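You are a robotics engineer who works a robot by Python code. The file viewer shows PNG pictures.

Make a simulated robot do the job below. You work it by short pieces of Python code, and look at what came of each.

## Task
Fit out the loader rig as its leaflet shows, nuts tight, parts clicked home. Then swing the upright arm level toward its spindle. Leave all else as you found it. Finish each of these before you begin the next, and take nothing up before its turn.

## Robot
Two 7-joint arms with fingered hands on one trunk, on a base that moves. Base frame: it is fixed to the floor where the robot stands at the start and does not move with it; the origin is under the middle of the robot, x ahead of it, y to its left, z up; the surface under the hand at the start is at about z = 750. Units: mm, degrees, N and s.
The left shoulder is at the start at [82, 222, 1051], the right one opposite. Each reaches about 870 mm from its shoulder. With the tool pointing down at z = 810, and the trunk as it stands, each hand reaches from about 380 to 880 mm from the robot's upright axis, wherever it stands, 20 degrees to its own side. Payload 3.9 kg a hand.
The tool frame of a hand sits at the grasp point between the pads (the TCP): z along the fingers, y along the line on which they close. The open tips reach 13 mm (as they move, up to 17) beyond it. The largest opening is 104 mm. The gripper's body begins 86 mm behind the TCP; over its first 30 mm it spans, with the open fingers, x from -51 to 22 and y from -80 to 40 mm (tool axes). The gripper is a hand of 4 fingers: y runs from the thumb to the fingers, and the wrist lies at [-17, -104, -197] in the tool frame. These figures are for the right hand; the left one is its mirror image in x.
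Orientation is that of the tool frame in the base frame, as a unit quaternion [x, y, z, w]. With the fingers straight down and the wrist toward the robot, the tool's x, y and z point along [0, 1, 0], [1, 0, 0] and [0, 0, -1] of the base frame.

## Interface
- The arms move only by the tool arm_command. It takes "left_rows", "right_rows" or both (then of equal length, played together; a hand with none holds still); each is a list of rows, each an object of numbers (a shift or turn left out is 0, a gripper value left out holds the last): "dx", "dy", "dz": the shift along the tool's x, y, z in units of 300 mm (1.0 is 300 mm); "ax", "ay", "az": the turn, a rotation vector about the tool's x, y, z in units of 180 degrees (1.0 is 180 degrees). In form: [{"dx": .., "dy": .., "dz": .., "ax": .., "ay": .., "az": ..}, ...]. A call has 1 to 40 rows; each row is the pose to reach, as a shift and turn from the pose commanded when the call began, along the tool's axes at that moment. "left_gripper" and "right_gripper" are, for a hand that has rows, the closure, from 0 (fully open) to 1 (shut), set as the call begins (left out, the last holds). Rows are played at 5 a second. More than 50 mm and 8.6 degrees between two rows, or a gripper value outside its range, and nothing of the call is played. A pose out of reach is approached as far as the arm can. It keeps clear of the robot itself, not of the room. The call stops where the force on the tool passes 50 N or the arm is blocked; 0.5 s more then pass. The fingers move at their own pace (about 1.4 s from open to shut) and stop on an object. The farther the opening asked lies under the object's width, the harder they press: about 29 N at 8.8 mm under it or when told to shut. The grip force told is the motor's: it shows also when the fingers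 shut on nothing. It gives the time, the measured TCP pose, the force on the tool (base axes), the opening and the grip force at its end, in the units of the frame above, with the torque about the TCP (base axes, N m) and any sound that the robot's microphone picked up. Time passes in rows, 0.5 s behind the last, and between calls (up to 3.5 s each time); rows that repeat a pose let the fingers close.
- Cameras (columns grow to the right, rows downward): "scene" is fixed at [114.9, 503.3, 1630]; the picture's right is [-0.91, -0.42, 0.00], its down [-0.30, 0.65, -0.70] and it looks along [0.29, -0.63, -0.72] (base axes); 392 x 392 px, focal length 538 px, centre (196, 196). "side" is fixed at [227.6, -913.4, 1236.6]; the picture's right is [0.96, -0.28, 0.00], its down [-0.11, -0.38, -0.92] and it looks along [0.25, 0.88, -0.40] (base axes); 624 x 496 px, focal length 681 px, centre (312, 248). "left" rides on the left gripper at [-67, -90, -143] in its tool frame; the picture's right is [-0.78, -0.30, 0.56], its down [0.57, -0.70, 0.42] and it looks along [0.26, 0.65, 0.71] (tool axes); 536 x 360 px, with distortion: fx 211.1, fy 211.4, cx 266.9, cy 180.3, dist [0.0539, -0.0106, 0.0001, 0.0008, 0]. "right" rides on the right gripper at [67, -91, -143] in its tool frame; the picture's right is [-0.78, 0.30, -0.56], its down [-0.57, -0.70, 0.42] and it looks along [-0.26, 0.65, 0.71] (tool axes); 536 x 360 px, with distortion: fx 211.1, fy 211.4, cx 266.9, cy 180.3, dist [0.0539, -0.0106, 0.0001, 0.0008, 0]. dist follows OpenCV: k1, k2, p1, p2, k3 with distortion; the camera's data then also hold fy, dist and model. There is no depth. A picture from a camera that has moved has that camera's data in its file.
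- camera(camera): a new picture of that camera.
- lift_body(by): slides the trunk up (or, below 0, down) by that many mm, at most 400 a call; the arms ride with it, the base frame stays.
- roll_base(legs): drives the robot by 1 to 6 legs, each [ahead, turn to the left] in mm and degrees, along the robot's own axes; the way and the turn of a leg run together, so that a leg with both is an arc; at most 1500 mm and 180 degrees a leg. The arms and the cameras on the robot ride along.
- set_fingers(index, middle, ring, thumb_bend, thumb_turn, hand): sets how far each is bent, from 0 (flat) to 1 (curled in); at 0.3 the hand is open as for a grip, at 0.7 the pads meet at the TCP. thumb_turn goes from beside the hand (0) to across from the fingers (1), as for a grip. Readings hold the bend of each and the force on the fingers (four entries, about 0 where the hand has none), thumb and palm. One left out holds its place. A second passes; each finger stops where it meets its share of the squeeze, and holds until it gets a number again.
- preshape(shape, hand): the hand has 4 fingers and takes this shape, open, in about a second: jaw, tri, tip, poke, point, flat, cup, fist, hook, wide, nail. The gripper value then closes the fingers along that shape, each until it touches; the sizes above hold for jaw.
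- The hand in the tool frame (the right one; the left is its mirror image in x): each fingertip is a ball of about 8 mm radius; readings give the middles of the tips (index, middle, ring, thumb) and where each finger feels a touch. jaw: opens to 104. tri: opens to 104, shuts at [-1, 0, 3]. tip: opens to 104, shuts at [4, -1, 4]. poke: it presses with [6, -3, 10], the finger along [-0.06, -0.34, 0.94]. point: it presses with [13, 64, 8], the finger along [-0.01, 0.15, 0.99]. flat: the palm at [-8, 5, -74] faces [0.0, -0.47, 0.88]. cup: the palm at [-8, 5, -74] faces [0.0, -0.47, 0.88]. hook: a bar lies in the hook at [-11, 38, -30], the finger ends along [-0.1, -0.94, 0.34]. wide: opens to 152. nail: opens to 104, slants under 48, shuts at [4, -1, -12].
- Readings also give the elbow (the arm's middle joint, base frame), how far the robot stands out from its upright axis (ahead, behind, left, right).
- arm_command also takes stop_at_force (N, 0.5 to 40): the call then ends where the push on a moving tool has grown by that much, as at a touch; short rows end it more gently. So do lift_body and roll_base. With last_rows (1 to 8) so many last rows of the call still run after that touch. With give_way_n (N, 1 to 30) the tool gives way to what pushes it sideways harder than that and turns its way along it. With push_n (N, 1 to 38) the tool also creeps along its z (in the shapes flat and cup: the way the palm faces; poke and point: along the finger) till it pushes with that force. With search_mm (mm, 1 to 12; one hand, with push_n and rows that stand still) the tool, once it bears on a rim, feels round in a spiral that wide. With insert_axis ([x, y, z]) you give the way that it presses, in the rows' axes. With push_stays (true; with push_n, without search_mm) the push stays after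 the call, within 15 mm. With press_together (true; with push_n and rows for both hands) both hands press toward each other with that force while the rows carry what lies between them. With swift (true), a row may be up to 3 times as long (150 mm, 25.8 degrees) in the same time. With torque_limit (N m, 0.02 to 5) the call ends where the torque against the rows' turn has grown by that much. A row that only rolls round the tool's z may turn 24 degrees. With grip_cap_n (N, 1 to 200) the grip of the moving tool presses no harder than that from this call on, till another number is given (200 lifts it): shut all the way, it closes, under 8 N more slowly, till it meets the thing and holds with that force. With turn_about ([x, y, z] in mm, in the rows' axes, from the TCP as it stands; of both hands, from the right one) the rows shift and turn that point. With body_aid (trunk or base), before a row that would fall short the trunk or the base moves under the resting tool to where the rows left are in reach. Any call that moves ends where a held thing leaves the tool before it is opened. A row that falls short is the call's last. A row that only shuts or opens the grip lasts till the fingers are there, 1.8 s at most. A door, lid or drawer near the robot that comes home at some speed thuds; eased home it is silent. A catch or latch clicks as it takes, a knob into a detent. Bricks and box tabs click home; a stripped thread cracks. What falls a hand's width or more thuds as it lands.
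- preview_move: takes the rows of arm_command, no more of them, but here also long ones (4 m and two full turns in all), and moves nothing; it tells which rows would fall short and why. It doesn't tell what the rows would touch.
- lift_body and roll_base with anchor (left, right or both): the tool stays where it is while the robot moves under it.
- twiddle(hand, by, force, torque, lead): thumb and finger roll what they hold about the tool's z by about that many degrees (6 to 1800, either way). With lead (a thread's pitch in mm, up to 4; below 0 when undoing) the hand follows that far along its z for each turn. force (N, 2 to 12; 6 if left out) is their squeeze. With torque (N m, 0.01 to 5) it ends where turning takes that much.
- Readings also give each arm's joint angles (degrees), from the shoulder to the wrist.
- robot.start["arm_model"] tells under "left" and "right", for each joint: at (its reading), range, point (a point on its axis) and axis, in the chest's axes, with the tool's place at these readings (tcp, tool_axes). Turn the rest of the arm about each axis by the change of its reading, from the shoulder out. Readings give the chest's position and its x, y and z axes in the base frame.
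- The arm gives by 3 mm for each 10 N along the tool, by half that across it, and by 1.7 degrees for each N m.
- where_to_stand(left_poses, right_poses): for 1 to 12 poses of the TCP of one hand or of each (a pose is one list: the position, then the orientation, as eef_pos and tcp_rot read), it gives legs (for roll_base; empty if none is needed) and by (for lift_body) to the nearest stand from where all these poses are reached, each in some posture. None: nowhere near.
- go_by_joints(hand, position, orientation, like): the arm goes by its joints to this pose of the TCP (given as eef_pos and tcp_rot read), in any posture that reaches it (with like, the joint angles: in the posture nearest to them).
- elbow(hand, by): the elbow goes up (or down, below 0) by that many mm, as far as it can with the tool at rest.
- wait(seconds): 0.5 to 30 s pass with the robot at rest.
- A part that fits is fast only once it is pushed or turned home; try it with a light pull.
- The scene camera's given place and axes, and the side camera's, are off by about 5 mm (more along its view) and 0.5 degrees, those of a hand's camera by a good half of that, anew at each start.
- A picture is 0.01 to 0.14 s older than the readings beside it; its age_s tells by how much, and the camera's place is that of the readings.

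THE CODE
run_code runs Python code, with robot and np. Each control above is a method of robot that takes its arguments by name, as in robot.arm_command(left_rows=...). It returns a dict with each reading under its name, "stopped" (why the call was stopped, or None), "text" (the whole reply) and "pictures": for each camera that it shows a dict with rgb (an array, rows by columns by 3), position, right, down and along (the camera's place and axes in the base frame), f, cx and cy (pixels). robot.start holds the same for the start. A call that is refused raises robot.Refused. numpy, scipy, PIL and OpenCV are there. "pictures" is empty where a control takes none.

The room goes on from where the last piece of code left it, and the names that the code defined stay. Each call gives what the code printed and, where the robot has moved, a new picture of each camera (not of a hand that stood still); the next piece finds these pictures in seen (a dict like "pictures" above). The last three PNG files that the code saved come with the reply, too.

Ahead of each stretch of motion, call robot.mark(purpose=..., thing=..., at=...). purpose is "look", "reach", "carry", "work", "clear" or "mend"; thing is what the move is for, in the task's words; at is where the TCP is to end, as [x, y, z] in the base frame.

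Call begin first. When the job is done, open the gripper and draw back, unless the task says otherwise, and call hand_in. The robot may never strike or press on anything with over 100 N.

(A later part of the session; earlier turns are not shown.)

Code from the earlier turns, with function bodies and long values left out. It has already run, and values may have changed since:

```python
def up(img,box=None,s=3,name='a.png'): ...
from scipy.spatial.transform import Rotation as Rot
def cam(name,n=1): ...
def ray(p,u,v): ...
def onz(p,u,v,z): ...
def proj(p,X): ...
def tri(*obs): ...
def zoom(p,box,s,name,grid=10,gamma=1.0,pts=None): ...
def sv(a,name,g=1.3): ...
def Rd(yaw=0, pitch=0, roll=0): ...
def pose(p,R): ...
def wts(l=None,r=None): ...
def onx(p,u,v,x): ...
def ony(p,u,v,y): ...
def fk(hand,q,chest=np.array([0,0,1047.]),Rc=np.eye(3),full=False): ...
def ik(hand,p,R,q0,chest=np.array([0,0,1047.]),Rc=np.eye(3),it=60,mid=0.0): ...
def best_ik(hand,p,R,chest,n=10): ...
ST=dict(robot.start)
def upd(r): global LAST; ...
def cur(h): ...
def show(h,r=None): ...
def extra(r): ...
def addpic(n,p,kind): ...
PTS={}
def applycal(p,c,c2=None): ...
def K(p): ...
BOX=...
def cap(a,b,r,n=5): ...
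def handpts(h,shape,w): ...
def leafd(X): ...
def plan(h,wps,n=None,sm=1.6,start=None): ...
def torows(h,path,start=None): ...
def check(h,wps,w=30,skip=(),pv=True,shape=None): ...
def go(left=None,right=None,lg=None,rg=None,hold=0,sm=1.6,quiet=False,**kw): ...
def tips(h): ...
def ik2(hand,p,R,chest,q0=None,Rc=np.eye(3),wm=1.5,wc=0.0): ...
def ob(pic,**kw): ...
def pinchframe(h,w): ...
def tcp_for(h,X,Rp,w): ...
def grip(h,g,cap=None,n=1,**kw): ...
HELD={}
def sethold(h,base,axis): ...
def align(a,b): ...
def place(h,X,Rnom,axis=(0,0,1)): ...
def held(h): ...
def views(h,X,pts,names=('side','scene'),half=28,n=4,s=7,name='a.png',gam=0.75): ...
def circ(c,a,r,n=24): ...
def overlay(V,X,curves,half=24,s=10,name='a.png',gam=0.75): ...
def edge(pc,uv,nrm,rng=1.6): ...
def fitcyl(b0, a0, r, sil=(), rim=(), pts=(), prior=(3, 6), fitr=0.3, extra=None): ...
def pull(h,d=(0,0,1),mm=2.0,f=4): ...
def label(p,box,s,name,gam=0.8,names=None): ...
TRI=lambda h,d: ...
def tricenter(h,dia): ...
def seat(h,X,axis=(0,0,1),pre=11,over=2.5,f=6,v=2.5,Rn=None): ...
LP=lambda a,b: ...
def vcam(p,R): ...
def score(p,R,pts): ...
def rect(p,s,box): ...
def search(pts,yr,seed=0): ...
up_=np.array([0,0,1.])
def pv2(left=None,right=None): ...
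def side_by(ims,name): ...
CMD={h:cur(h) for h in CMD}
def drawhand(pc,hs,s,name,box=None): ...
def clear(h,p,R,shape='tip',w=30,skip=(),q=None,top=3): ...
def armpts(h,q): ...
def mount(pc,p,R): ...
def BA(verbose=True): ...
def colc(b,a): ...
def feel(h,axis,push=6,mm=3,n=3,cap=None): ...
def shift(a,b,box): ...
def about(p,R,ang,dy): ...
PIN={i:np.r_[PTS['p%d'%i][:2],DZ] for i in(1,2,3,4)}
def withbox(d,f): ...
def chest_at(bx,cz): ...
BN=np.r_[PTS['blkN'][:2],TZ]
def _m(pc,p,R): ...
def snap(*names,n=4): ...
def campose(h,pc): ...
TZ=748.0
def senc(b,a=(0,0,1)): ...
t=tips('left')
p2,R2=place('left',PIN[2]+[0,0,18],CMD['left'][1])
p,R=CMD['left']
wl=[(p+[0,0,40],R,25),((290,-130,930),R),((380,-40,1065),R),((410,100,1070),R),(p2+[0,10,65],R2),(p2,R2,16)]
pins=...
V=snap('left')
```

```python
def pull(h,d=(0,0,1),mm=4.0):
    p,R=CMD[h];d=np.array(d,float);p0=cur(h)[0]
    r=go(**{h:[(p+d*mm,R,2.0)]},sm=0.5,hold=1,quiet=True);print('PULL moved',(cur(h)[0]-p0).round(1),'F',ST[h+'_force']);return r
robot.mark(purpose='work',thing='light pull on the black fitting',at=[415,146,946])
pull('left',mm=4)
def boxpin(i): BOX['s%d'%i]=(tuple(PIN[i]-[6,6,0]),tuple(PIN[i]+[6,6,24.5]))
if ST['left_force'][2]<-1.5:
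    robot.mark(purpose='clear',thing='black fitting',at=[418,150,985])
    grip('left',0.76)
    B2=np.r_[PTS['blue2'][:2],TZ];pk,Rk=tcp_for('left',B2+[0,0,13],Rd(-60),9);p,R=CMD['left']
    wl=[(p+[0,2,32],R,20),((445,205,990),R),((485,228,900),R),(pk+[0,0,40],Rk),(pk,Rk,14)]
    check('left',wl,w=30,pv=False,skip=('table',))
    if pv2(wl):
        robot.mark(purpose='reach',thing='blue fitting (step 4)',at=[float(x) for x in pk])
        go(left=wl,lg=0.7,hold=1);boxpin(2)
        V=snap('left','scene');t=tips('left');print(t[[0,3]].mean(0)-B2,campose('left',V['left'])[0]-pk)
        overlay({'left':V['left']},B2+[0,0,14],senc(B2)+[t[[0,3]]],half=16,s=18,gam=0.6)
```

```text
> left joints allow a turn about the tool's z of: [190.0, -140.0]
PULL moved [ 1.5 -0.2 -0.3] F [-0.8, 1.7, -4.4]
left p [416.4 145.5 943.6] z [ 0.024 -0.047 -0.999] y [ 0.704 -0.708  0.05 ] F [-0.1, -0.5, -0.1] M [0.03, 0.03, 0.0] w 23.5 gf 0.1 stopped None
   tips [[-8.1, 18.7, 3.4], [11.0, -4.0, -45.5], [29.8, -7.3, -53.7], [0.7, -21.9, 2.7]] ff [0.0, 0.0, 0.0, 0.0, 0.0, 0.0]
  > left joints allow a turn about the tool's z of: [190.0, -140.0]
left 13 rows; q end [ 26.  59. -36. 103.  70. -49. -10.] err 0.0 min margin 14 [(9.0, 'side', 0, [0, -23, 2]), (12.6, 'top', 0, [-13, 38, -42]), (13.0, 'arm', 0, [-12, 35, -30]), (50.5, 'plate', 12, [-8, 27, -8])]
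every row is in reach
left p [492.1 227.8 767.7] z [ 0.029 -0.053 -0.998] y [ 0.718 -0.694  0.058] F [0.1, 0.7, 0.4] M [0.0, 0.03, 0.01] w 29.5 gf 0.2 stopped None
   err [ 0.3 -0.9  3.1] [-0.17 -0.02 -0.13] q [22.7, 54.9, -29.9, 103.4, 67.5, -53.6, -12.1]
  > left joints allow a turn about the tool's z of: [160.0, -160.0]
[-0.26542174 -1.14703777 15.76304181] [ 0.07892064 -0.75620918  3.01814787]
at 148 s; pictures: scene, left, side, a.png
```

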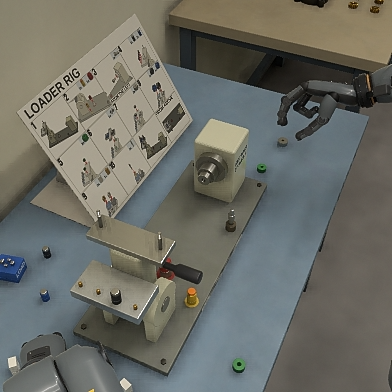

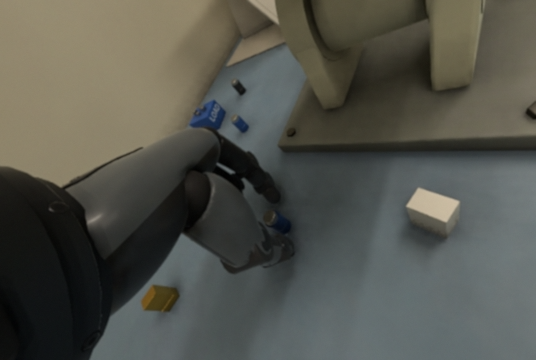

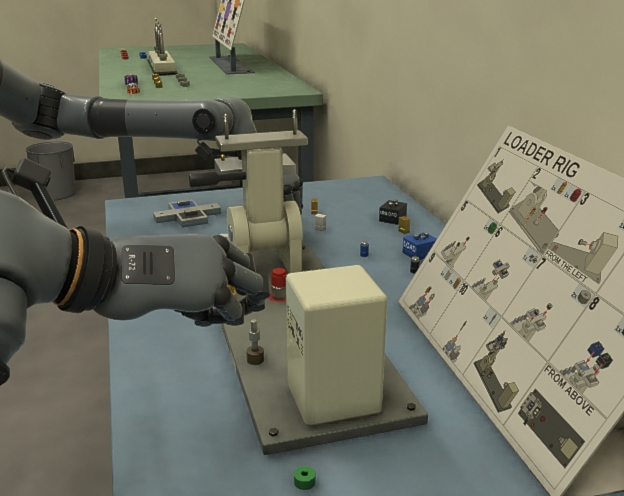

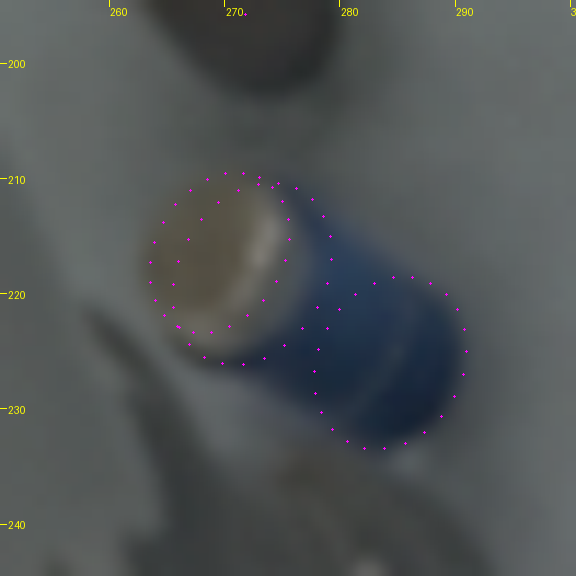

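```python
def release(h,g):
    grip(h,g);CMD[h]=cur(h)
def sync(h,V):
    a=cur(h);b=campose(h,V[h]);CMD[h]=((a[0]+b[0])/2*0.7+0.3*CMD[h][0] if np.linalg.norm(a[0]-CMD[h][0])<2 else (a[0]+b[0])/2,a[1])
sync('left',V)
go(left=[(pk+Rk.apply([0.3,0,0]),Rk,4)],sm=0.4,quiet=True)
grip('left',1.0,12,n=3)
sethold('left',B2,[0,0,1]);print(HELD['left'])
p2,R2=place('left',PIN[1]+[0,0,18],Rot.from_euler('z',-8,degrees=True)*CMD['left'][1]);p,R=CMD['left']
wl=[(p+[0,0,40],R,25),((470,235,900),R),((420,205,990),R2),(p2+[0,6,28],R2,35),(p2,R2,14)]
check('left',wl+[(p2-[0,0,18],R2)],w=12,pv=False,skip=('table',))
if pv2(wl+[(p2-[0,0,22],R2)]):
    robot.mark(purpose='carry',thing='blue fitting to pin 1',at=[float(x) for x in p2-[0,0,18]])
    go(left=wl,hold=1);print(ST['left_fingertips'],ST['left_elbow'])
    V=snap('left');b,a=held('left');print(b-PIN[1],campose('left',V['left'])[0]-cur('left')[0])
    overlay(V,PIN[1]+[0,0,15],senc(b,a)+pins+senc(PIN[2]),half=26,s=16,gam=0.6)
```

```text
> left joints allow a turn about the tool's z of: [160.0, -160.0]
left p [492.3 227.3 766.2] z [ 0.031 -0.052 -0.998] y [ 0.718 -0.694  0.058] F [0.2, 0.3, -0.9] M [0.02, -0.01, 0.01] w 10.0 gf 5.7 stopped None
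   tips [[-8.7, 13.3, 4.0], [10.1, -4.1, -54.9], [30.3, -7.3, -61.6], [0.1, -13.3, 2.6]] ff [5.3, 0.0, 0.1, 0.0, 5.4, 0.0]
  > left joints allow a turn about the tool's z of: [160.0, -160.0]
{'b': array([-2.89991906, -3.18091594, 18.09409021]), 'a': array([-0.01604937,  0.05835408, -0.99816693])}
left 13 rows; q end [ 28.  73. -22. 135.  80. -63.   8.] err 0.0 min margin 9 [(5.4, 'side', 12, [0, -14, 2]), (7.9, 's2', 12, [12, 8, -22]), (12.0, 'top', 12, [-13, 34, -42]), (25.1, 'arm', 10, [-8, 19, -8])]
every row is in reach
left p [384.5 144.2 964.6] z [ 0.027 -0.059 -0.998] y [ 0.618 -0.784  0.062] F [-0.2, 0.1, 0.2] M [0.02, 0.02, 0.02] w 10.4 gf 5.4 stopped None
   err [-1.7 -0.6  0.6] [-0.16 -0.18  0.19] q [27.2, 67.9, -16.1, 135.1, 79.9, -70.2, 8.2]
  > left joints allow a turn about the tool's z of: [190.0, -140.0]
[[-8.7, 13.3, 4.0], [10.9, -3.7, -56.8], [30.4, -4.2, -64.5], [-1.4, -12.6, 3.3]] [89.6, 475.1, 1030.5]
[-1.6528536  -0.69509043 18.62785079] [-0.66547822  0.50461848 -1.72473596]
at 153 s; pictures: scene, left, side, a.png
```

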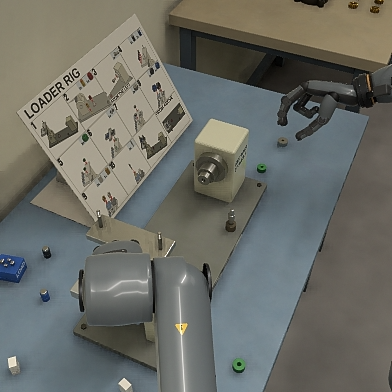

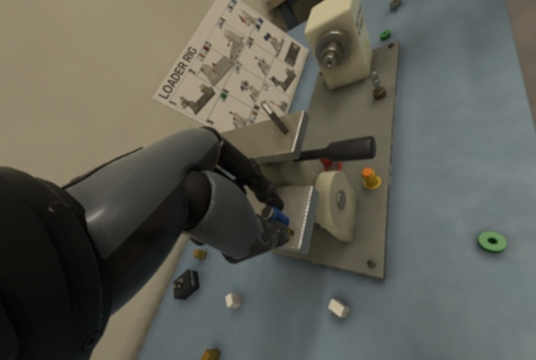

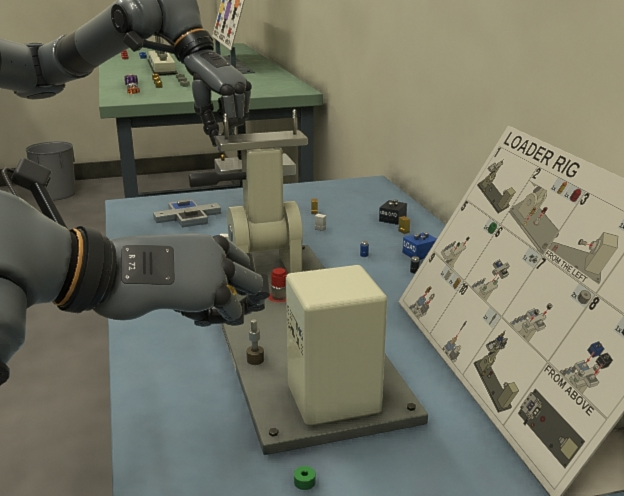

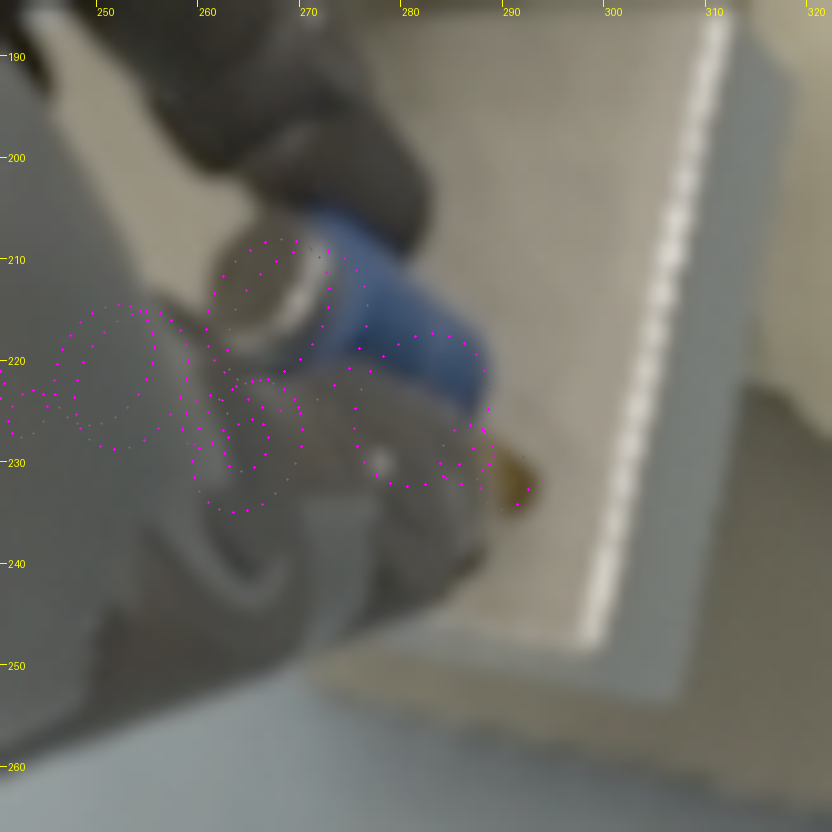

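```python
def fitheld(h,pc,r,sil=(),rim=(),pts=(),ws=0.9,prior=(3,3)):
    p,R=campose(h,pc);t=R.apply(np.array(ST[h+'_fingertips']))+p;m=t[[0,3]].mean(0) if ST[h+'_shape']!='tri' else (t[0]+t[1]+2*t[3])/4
    b0,a0=p+R.apply(HELD[h]['b']),R.apply(HELD[h]['a'])
    b,a=fitcyl(b0,a0,r,[(pc,u) for u in sil],[(pc,)+tuple(x) for x in rim],[(pc,)+tuple(x) for x in pts],prior=prior,fitr=0.15,extra=lambda b,a:np.r_[np.cross(m-b,a)/ws,(b-b0)@a0/0.7])
    HELD[h]=dict(b=R.inv().apply(b-p),a=R.inv().apply(a));print(HELD[h]);return b,a
def seat2(h,pc,X,axis=(0,0,1),pre=11,over=4,f=7,v=2.5):
    pm,Rm_=campose(h,pc);axis=np.array(axis,float)
    p,R=place(h,X,Rm_,axis);dp=p-pm;dR=R*Rm_.inv();print('shift',dp.round(1),'turn',np.degrees(dR.as_rotvec()).round(1))
    p=CMD[h][0]+dp;R=dR*CMD[h][1]
    r=go(**{h:[(p+axis*pre,R,8),(p-axis*over,R,v)]},stop_at_force=f,sm=1.0,quiet=True);show(h)
    b,a=held(h);print('held-target',(b-X).round(1),a.round(3),ST[h+'_fingertips']);return r
vl=V['left']
b,a=fitheld('left',vl,7,[edge(vl,(281.5,211),(0.6,-0.8)),edge(vl,(285.5,214.5),(0.6,-0.8))],[(edge(vl,(288.7,220),(1,0)),0,7)],[((266.7,212.2),24.3)])
overlay(V,PIN[1]+[0,0,15],senc(b,a)+pins,half=20,s=14,gam=0.6)
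robot.mark(purpose='work',thing='press the blue fitting onto pin 1',at=[float(x) for x in p2-[0,0,18]])
seat2('left',vl,PIN[1])
```

```text
base [381.7 141.7 945.3] axis [ 0.026 -0.018  0.999] r 6.98 sd [0.7 0.5 0.8 1.4 1.5 0.1] res [-0.4  0.2 -0.1  0.4  0.3 -0.4  2.1  0.   0.9]
{'b': array([-3.22474544, -0.05056107, 17.6399854 ]), 'a': array([-0.00826138,  0.09332688, -0.99560125])}
shift [  0.2   3.2 -17.6] turn [-1.  -1.5  0. ]
  > left joints allow a turn about the tool's z of: [200.0, -140.0]
  > heard: snap
left p [384.1 147.2 945.1] z [ 0.056 -0.071 -0.996] y [ 0.615 -0.784  0.091] F [-1.6, 0.3, 5.2] M [-0.03, 0.04, -0.03] w 10.4 gf 11.9 stopped None
held-target [ 0.1 -0.5 -0.2] [-0.005 -0.007  1.   ] [[-7.5, 12.3, 3.4], [10.9, -3.7, -56.8], [30.4, -4.2, -64.5], [0.5, -12.4, 2.9]]
at 155 s; pictures: scene, left, side, a.png
```

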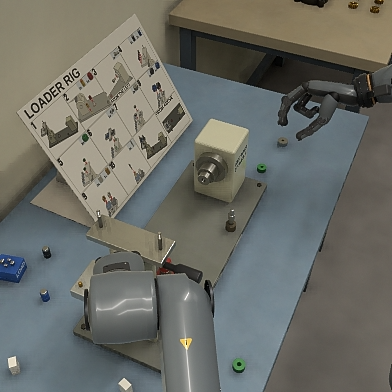

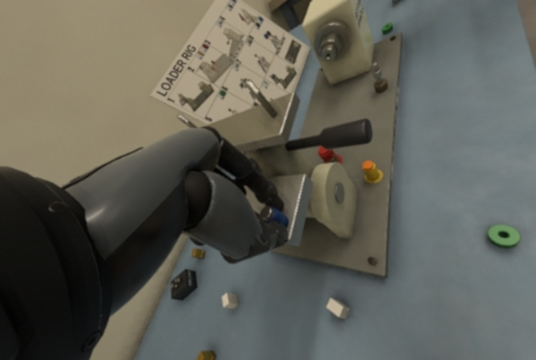

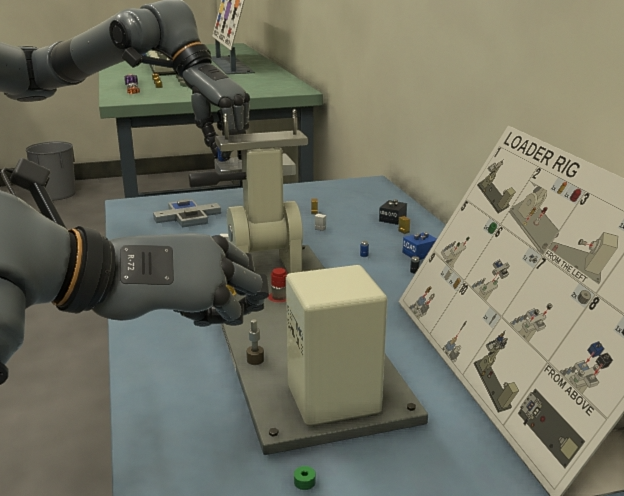

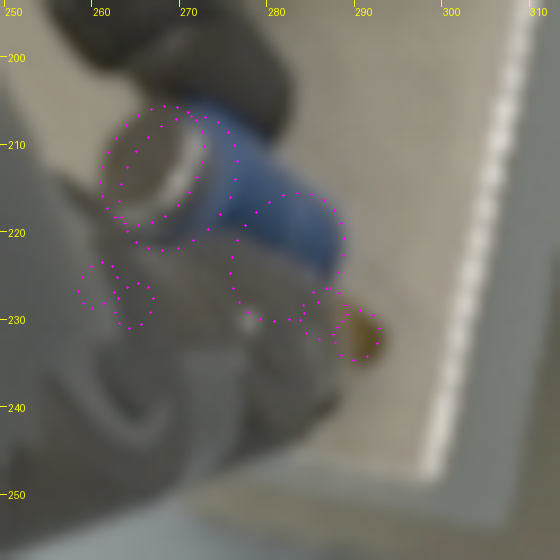

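```python
def pull(h,d=(0,0,1),want=3.5):
    p,R=CMD[h];d=np.array(d,float);p0=cur(h)[0];mm=max(2.5,(np.dot(ST[h+'_force'],d)+want)*0.7)
    r=go(**{h:[(p+d*mm,R,2.5)]},sm=0.5,hold=1,quiet=True);print('PULL mm',round(mm,1),'moved',(cur(h)[0]-p0).round(1),'F',ST[h+'_force']);return np.dot(ST[h+'_force'],d)
robot.mark(purpose='work',thing='light pull on the blue fitting',at=[384,147,947])
if pull('left')<-1.5:
    robot.mark(purpose='clear',thing='blue fitting',at=[500,215,990])
    release('left',0.76);p,R=CMD['left']
    wl=[(p+[0,2,32],R,20),((430,200,1005),R),((510,215,990),Rd(-75))]
    wr=[((310,-400,950),Rd(-20,-8,25)),((345,-440,890),Rd(-20))]
    check('left',wl,w=26,pv=False,skip=('table',));check('right',wr,w=28,pv=False);pv2(wl,wr)
```

```text
> left joints allow a turn about the tool's z of: [190.0, -140.0]
PULL mm 6.1 moved [ 0.6 -0.4  1.2] F [-2.4, -0.2, -3.9]
left p [384.8 146.8 946.2] z [ 0.051 -0.069 -0.996] y [ 0.614 -0.784  0.086] F [-0.8, -0.3, 0.4] M [-0.03, 0.01, -0.02] w 25.7 gf 0.0 stopped None
   tips [[-9.6, 19.5, 3.8], [10.9, -3.6, -45.5], [29.7, -6.6, -55.1], [0.0, -21.5, 2.9]] ff [0.1, 0.0, 0.0, 0.1, 0.1, 0.0]
  > left joints allow a turn about the tool's z of: [200.0, -140.0]
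left 8 rows; q end [ 56.  61. -30.  91. 102. -84. -37.] err 0.0 min margin 8 [(11.3, 's2', 0, [-7, 21, 4]), (11.7, 'side', 0, [0, -21, 2]), (15.5, 'top', 0, [-13, 37, -42]), (22.8, 'arm', 1, [-8, 25, -8])]
right 8 rows; q end [ -35.   78.   35.  116. -115.   63. -146.] err 0.0 min margin 2 [(61.3, 'head', 0, [7, 22, 4]), (124.8, 'flange', 0, [7, 22, 4]), (130.5, 'table', 7, [7, 22, 4]), (137.9, 'plate', 7, [0, -22, 2])]
every row is in reach
at 158 s; pictures: scene, left, side
```

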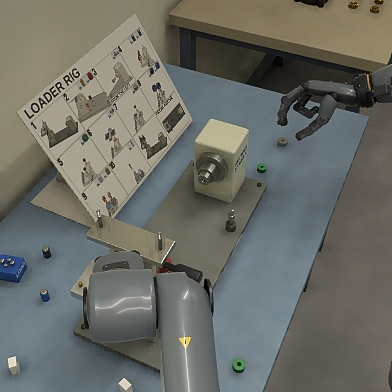

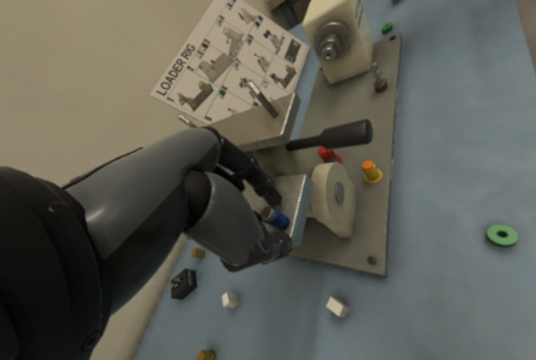

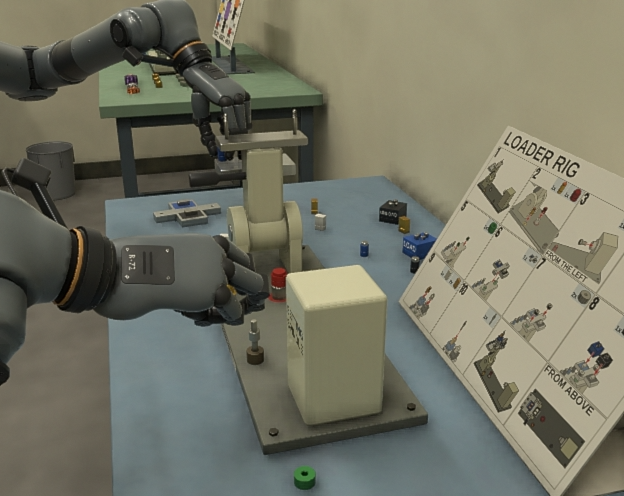

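```python
go(left=wl,right=wr,lg=0.7);boxpin(1)
B1=np.r_[PTS['blue1'][:2],TZ];pk,Rk=tcp_for('left',B1+[0,0,13],Rd(-90),9)
robot.mark(purpose='reach',thing='far blue fitting (step 4)',at=[float(x) for x in pk])
r=upd(robot.roll_base(legs=[[90,0]]));extra(r);CMD={h:cur(h) for h in CMD};print(ST['robot x, y, heading'],ST['chest position'],CMD['left'][0],CMD['right'][0])
BOX.update(LOAD=((683,55,740),(743,112,785)),UNLOAD=((698,222,740),(763,286,785)),white2=((565,232,740),(591,257,777)),brass1=((715,177,740),(736,197,777)))
wl=[((622,130,900),Rk),(pk+[0,0,40],Rk),(pk,Rk,14)]
check('left',wl,w=30,pv=False,skip=('table',));pv2(wl)
```

```text
left p [510.3 216.1 993. ] z [ 0.004 -0.003 -1.   ] y [ 0.26  -0.966  0.004] F [0.4, 0.0, -1.1] M [0.07, 0.01, 0.0] w 30.7 gf 0.1 stopped None
   err [0.3 1.1 3. ] [-0.2  -0.26  0.06] q [53.1, 56.1, -23.6, 90.8, 97.3, -88.6, -36.8]
right p [ 346.6 -439.7  890.1] z [ 0.002  0.001 -1.   ] y [ 0.942 -0.334  0.001] F [0.4, -0.1, -0.4] M [-0.01, -0.02, 0.0] w 28.4 gf 0.0 stopped None
   err [1.6 0.3 0.1] [ 0.07 -0.09  0.46] q [-33.7, 77.4, 34.6, 116.0, -115.3, 63.2, -147.2]
  > left joints allow a turn about the tool's z of: [70.0, -230.0]
  > right joints allow a turn about the tool's z of: [350.0, -10.0]
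[-9.3, -0.1, 0.7] [-11.6, 1.2, 1114.0] [599.8 217.2 995.4] [ 434.8 -438.7  892.8]
left 10 rows; q end [ 47.  41. -46.  80.  88. -61. -43.] err 0.0 min margin 30 [(13.2, 'LOAD', 9, [38, 20, -30]), (27.3, 'side', 7, [-67, -91, -143]), (73.5, 'top', 8, [999, 999, 3]), (125.2, 'studF', 2, [-13, 34, -53])]
every row is in reach
at 161 s; pictures: scene, right, left, side
```

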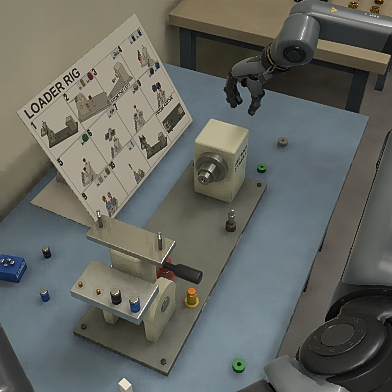

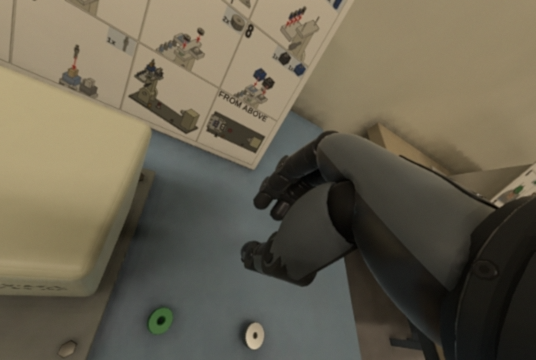

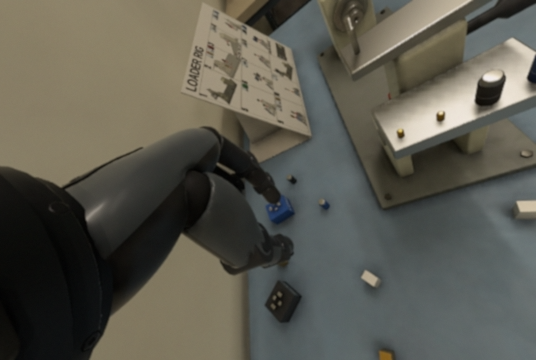

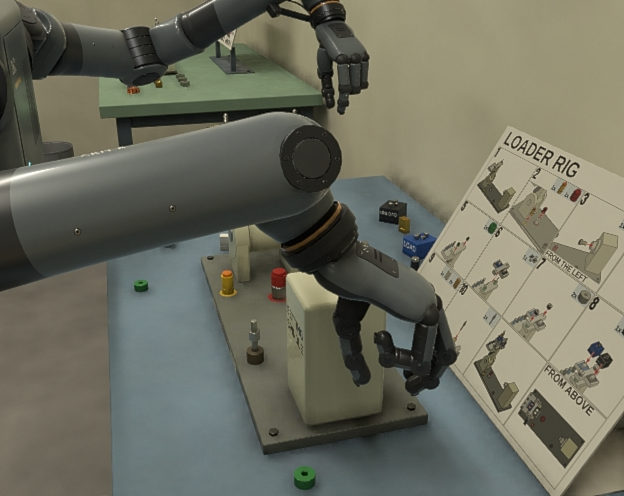

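```python
V=snap('left','right',n=8);L10=addpic('L10',V['left'],'left');R7=addpic('R7',V['right'],'right')
label(L10,(250,60,536,330),5,'a.png',names=['p3','p4','bFL','bNL','blue1','blkF','LOAD','UNLOAD','white2','white1','leafBL','dFL','dFR','tFL','tFR'])
sv(rect(R7,5.5,(100,200,425,302)),'b.png',1.35)
```

```text
at 161 s; pictures: a.png, b.png
```

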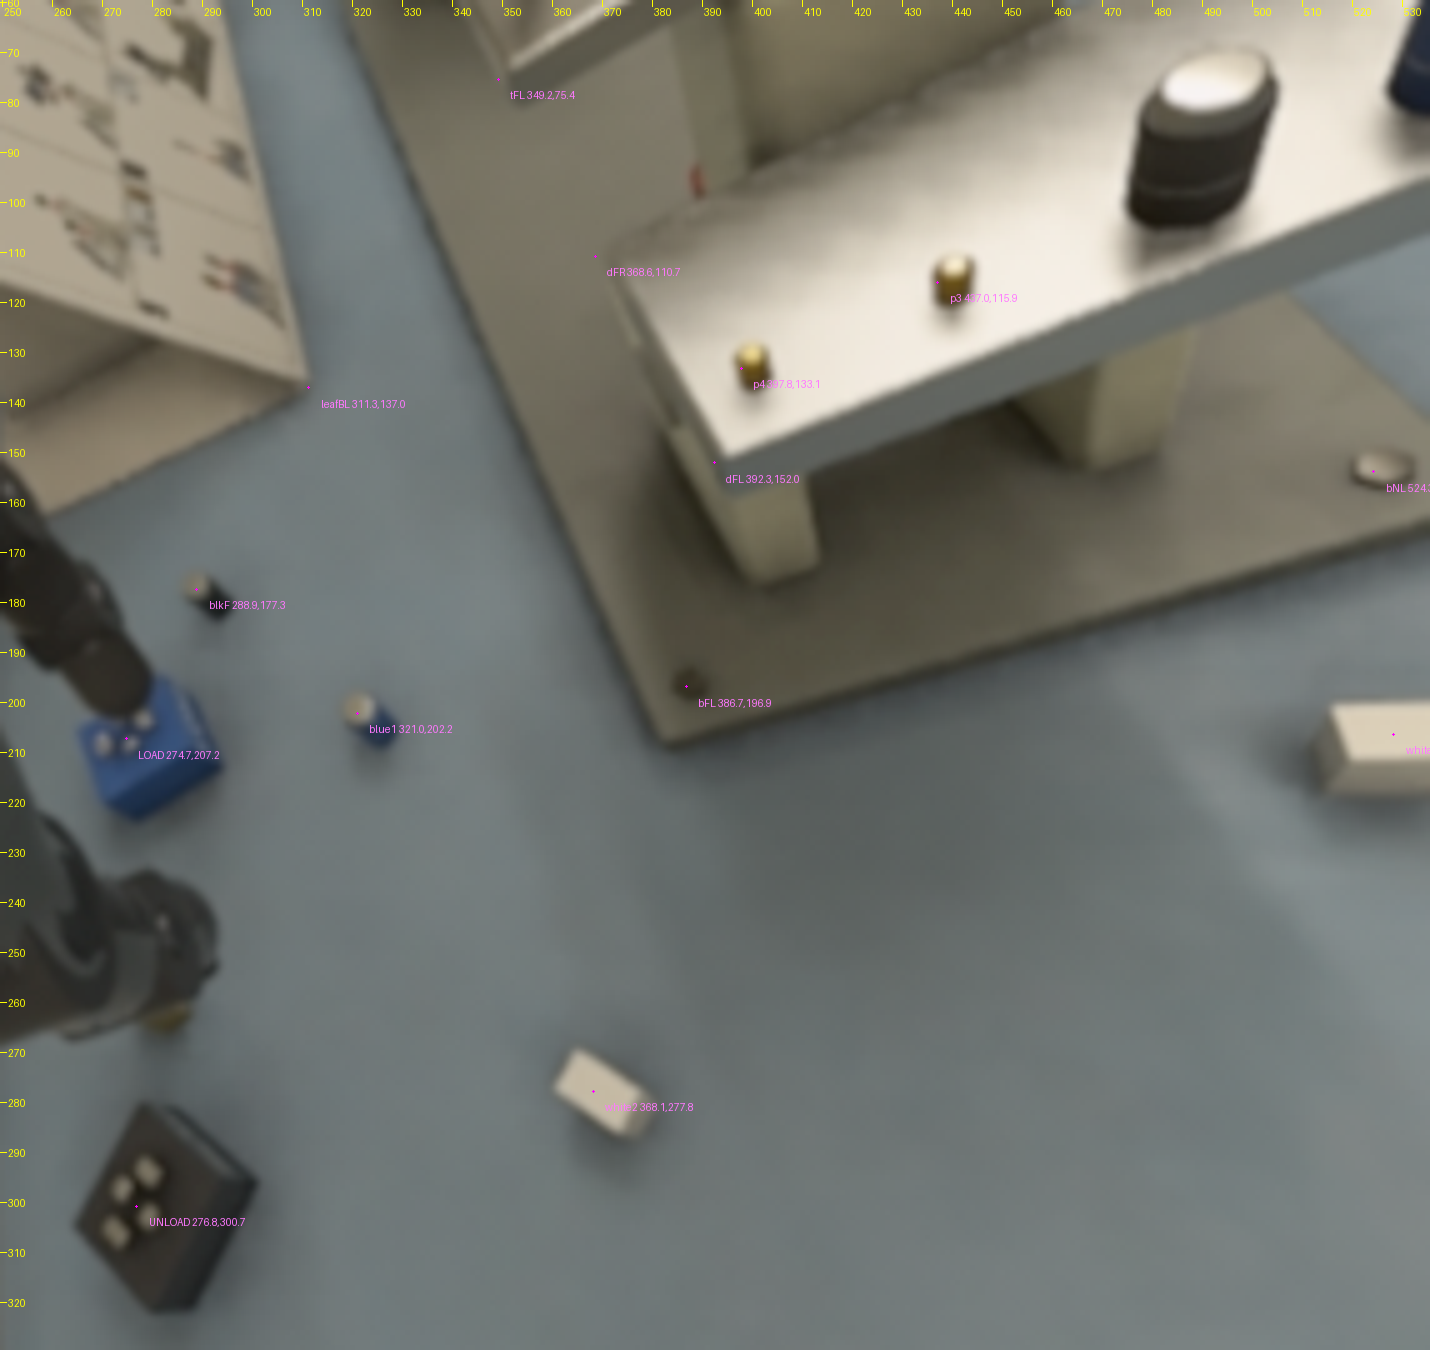

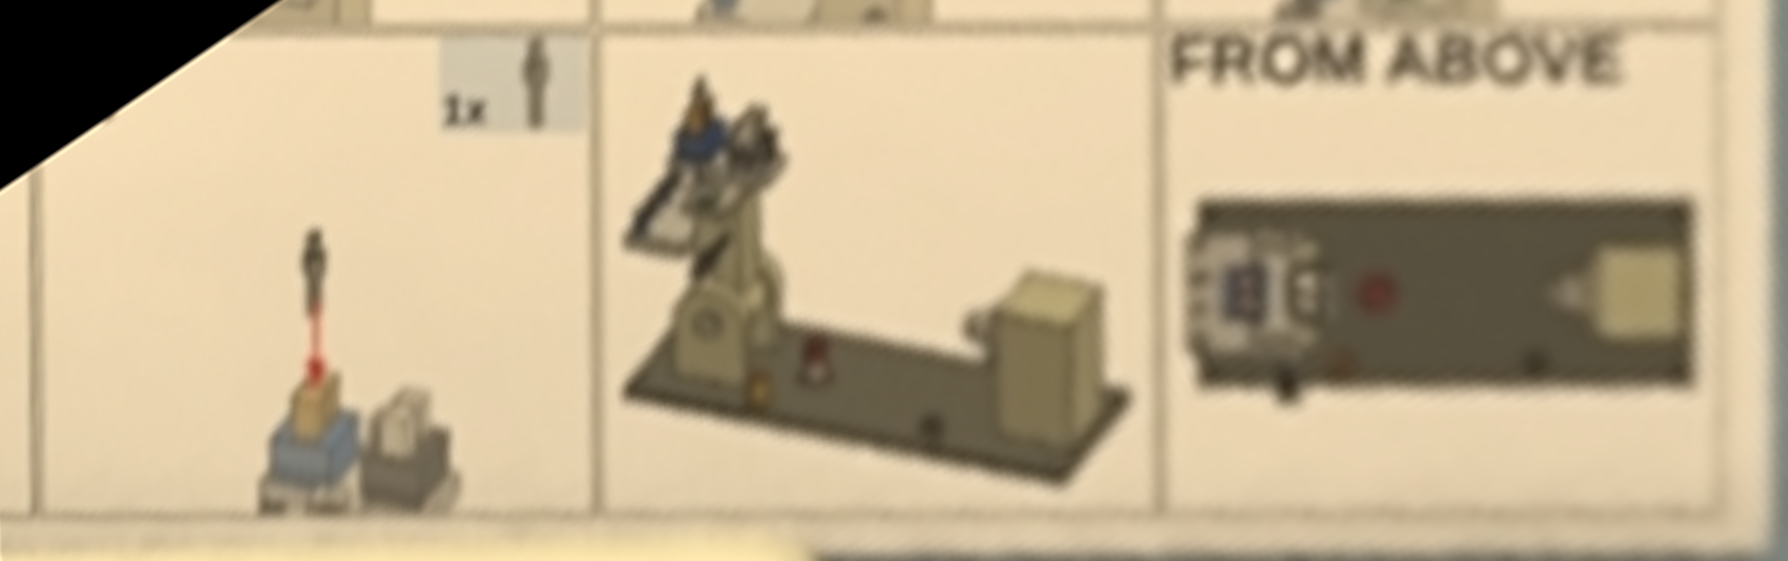

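```python
import inspect
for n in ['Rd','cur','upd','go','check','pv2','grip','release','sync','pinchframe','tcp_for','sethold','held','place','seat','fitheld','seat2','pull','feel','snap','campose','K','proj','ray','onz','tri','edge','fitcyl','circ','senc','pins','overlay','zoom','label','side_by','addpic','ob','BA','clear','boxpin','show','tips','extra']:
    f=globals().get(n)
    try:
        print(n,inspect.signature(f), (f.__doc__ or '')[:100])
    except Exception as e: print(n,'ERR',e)
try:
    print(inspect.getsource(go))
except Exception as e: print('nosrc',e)
print(BOX)
print(PTS)
print(wl)
show('left');show('right')
```

```text
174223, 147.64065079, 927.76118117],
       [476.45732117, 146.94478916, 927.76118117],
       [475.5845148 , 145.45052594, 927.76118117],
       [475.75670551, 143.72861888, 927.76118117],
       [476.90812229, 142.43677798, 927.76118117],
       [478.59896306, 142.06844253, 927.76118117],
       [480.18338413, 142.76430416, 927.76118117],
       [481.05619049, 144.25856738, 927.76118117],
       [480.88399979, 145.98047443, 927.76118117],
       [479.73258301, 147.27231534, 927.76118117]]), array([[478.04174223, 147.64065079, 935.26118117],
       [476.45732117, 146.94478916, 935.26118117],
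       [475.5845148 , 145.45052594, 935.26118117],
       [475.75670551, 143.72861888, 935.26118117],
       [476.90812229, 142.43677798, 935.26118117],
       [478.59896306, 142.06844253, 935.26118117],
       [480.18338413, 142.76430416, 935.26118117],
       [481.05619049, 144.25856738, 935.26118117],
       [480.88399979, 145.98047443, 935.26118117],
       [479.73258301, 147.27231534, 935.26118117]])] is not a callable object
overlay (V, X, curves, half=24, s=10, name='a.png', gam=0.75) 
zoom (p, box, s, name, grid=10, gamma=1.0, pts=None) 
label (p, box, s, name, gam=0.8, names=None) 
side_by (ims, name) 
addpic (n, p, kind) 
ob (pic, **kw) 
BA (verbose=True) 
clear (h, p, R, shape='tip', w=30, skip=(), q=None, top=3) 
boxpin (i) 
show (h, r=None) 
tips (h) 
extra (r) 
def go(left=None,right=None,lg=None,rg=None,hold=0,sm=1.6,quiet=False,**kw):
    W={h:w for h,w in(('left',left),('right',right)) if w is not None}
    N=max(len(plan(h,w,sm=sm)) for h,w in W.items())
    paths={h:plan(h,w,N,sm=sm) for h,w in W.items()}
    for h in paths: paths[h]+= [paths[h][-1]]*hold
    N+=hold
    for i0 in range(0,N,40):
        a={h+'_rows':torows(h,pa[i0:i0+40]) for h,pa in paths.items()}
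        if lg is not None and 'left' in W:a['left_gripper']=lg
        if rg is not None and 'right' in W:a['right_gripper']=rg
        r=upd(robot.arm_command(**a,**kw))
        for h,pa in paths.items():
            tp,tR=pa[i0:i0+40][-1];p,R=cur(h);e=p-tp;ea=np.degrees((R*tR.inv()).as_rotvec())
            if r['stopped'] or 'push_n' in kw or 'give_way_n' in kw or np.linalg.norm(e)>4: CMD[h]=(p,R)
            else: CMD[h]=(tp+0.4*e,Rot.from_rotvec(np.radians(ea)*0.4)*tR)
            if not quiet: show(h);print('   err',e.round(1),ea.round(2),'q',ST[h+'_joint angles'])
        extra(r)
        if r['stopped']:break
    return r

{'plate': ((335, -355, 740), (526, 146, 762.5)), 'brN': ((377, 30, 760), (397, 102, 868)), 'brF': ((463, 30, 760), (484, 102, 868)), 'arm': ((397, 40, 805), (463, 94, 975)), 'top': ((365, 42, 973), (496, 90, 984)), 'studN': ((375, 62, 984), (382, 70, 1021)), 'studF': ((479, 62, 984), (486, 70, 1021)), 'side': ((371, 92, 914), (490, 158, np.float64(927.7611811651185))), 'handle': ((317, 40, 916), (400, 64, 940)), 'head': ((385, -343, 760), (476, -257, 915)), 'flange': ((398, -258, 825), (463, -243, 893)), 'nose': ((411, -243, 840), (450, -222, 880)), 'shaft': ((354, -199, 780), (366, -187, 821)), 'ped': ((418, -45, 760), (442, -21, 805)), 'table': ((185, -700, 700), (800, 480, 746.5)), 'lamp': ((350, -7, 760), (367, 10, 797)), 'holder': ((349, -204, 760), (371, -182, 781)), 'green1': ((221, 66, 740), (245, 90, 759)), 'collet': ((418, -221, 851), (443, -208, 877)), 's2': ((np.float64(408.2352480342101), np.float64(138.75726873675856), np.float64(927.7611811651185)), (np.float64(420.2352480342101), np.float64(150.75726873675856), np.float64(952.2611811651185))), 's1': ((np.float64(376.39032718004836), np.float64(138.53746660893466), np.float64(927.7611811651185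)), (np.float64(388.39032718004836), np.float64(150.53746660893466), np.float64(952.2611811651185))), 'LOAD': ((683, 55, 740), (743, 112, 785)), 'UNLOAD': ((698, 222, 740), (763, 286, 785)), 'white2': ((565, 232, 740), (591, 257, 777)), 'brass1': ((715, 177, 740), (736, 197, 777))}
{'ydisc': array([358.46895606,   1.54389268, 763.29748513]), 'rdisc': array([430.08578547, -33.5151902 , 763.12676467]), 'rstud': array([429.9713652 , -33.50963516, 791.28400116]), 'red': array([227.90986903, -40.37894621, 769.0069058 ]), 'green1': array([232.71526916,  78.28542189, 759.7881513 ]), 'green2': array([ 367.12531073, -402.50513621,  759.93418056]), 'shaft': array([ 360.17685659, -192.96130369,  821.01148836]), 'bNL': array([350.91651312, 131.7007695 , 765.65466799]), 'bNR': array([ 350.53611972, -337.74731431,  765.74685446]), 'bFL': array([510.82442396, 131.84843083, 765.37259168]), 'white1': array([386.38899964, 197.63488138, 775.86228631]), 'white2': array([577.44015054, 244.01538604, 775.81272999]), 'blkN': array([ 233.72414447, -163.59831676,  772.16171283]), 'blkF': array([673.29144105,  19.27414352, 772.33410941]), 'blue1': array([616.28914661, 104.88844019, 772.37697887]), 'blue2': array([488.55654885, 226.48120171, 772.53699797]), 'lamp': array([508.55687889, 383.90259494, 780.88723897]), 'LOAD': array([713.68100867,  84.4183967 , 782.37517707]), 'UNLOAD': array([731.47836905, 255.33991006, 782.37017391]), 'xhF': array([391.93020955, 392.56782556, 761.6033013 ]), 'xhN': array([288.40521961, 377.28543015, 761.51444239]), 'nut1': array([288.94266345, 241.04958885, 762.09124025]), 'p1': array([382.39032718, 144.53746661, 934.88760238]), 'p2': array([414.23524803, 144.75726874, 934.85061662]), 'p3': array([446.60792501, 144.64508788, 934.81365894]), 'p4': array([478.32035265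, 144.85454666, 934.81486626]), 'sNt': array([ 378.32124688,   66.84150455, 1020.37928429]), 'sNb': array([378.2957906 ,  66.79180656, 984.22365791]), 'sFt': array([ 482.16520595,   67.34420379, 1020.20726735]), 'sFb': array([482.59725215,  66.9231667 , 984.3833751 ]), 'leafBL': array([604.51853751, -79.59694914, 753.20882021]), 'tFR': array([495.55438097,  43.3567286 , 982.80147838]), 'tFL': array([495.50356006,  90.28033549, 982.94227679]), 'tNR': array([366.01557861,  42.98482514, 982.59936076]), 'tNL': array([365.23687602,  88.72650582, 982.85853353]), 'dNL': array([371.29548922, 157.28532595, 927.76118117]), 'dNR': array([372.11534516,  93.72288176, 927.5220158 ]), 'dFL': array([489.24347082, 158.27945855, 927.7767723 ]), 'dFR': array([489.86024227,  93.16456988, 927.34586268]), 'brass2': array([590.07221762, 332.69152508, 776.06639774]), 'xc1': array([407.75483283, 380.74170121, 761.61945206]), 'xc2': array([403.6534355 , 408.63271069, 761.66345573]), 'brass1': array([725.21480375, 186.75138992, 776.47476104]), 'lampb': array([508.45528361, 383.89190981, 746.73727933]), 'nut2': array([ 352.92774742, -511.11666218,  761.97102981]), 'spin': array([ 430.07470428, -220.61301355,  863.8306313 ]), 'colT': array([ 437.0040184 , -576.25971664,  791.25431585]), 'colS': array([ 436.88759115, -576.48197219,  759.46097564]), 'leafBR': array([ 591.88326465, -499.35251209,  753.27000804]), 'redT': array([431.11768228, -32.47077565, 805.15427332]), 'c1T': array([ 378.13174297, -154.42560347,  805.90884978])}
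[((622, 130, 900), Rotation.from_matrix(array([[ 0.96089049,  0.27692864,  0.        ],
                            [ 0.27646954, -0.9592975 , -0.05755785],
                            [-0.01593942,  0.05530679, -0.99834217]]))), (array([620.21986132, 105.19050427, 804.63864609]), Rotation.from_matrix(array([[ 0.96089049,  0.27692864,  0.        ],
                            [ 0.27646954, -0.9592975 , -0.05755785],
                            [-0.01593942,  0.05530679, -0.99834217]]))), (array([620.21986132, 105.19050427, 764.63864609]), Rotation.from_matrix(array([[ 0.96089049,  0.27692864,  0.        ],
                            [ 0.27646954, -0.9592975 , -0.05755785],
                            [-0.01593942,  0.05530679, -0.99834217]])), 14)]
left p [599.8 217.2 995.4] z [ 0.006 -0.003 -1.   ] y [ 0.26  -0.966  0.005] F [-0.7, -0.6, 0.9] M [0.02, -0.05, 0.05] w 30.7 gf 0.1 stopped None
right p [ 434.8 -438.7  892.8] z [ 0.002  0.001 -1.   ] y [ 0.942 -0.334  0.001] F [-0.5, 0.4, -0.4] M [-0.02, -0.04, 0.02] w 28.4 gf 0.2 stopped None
at 161 s; pictures: none, as the robot has not moved
```

```python
robot.mark(purpose='reach',thing='blue fitting',at=[float(x) for x in pk])
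check('left',wl,w=30,pv=False)
r=go(left=wl)
V=snap('left','scene')
print(B1,tips('left').round(1))
overlay(V,B1+[0,0,14],senc(B1),half=24,s=10,name='a.png')
label(V['left'],(100,0,536,360),2.2,'b.png')
```

```text
left 10 rows; q end [ 47.  41. -46.  80.  88. -61. -43.] err 0.0 min margin 30 [(4.9, 'table', 9, [0, -23, 2]), (13.2, 'LOAD', 9, [38, 20, -30]), (27.3, 'side', 7, [-67, -91, -143]), (91.6, 'top', 4, [-67, -91, -143])]
left p [622.4 103.9 764. ] z [ 0.    -0.059 -0.998] y [ 0.275 -0.96   0.056] F [0.5, 0.6, 2.1] M [0.07, 0.04, -0.03] w 31.1 gf 0.1 stopped None
   err [ 2.2 -1.3 -0.6] [-0.05 -0.01 -0.09] q [43.5, 36.2, -38.0, 79.8, 81.2, -65.9, -43.4]
  > left joints allow a turn about the tool's z of: [50.0, -190.0]
[616.28914661 104.88844019 748.        ] [[620.1  80.4 761.7]
 [631.9 113.  809. ]
 [649.5 122.1 817.1]
 [615.3 126.6 759.9]]
at 164 s; pictures: scene, left, side, a.png, b.png
```

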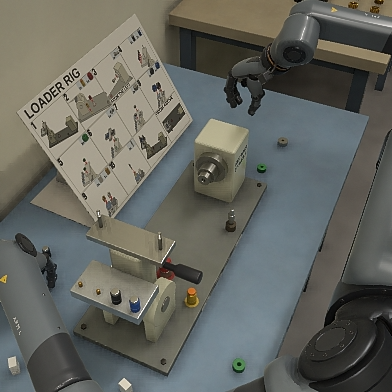

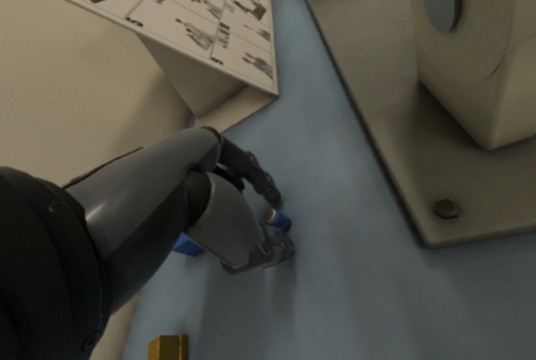

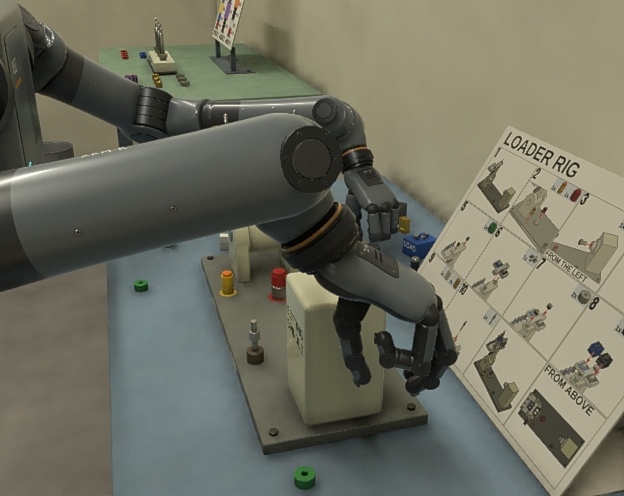

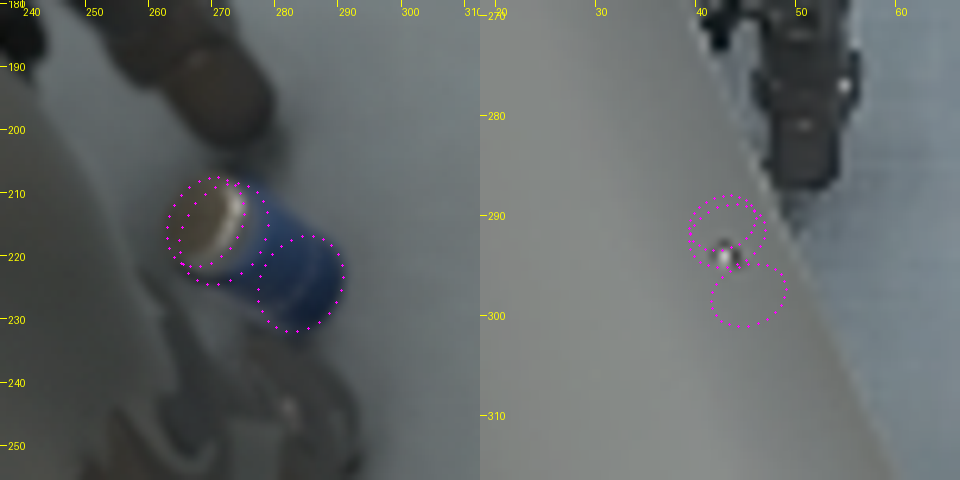

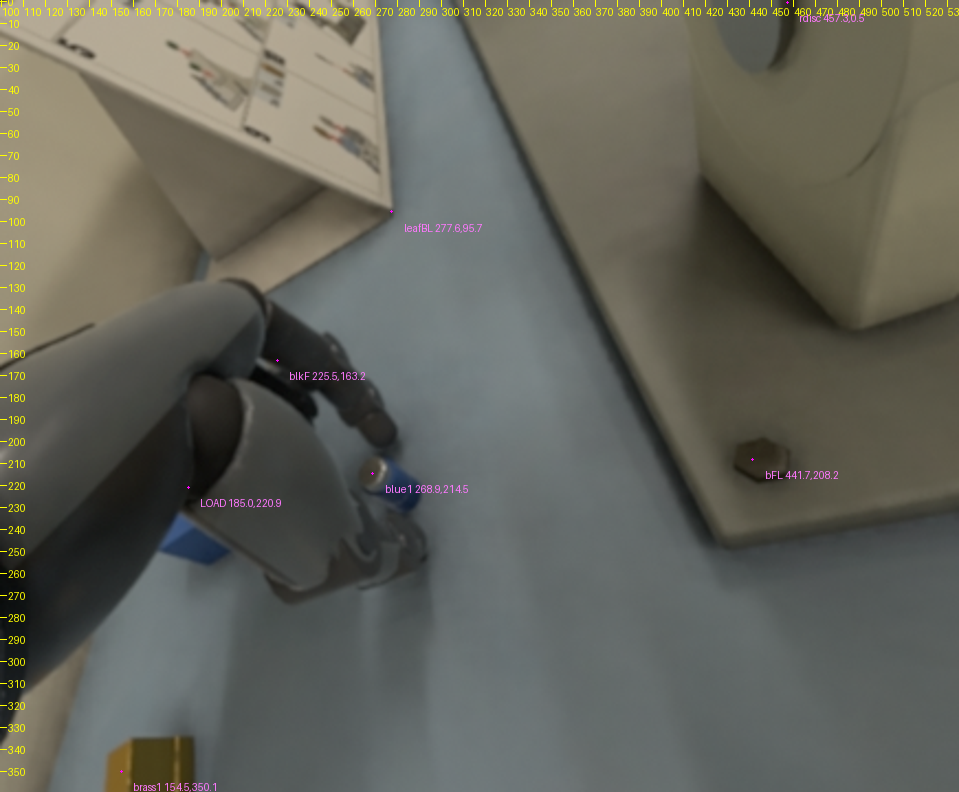

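```python
print(campose('left',V['left'])[0],cur('left')[0],CMD['left'][0],pk)
print(PIN)
for yw in(-60,-70,-80):
    pp,Rp_=tcp_for('left',PIN[3]+[0,0,13],Rd(yw),9)
    print(yw,clear('left',pp,Rp_,'tip',26,skip=()))
```

```text
[621.7225018  104.26318452 764.52964803] [622.4 103.9 764. ] [621.09191679 104.67430256 764.38318765] [620.21986132 105.19050427 764.63864609]
{1: array([382.39032718, 144.53746661, 927.76118117]), 2: array([414.23524803, 144.75726874, 927.76118117]), 3: array([446.60792501, 144.64508788, 927.76118117]), 4: array([478.32035265, 144.85454666, 927.76118117])}
-60 [(3.9, 'side', [0, -21, 2]), (7.9, 's2', [0, -24, -10]), (13.1, 'top', [-13, 37, -42])]
-70 [(4.4, 'side', [0, -21, 2]), (10.2, 'top', [-13, 37, -42]), (10.5, 'arm', [-13, 37, -42])]
-80 [(4.9, 'side', [0, -21, 2]), (8.3, 'top', [-13, 37, -42]), (9.0, 'arm', [-13, 37, -42])]
at 164 s; pictures: none, as the robot has not moved
```

```python
CMD['left']=(pk+[-0.3,0.2,0],Rk)
# rows are relative to the commanded pose: send the small correction with the closing
p0=np.array([621.4,104.5,764.5]);CMD['left']=(p0,Rk)
r=go(left=[(pk,Rk,5)],lg=1.0,hold=2,sm=0.5,grip_cap_n=12)
print(ST['left_fingertips'],ST['left_finger forces'],tips('left').round(1))
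V=snap('left')
overlay(V,B1+[0,0,14],senc(B1),half=24,s=14,name='a.png')
```

```text
left p [620.9 104.4 765.5] z [ 0.    -0.059 -0.998] y [ 0.275 -0.96   0.056] F [-1.3, 1.1, 5.4] M [0.05, 0.05, -0.03] w 6.9 gf 5.3 stopped None
   err [ 0.7 -0.8  0.9] [-0.05 -0.01 -0.09] q [43.3, 36.5, -37.9, 80.4, 81.0, -65.9, -43.2]
  > left joints allow a turn about the tool's z of: [50.0, -190.0]
[[-8.3, 11.6, 5.0], [10.9, -3.6, -45.5], [30.2, -7.0, -54.1], [0.1, -15.9, 4.1]] [1.5, 0.1, 0.1, 0.0, 6.1, 0.0] [[616.1  90.7 761.3]
 [630.4 113.5 810.5]
 [648.  122.6 818.6]
 [616.6 119.4 760.5]]
at 165 s; pictures: scene, left, side, a.png
```

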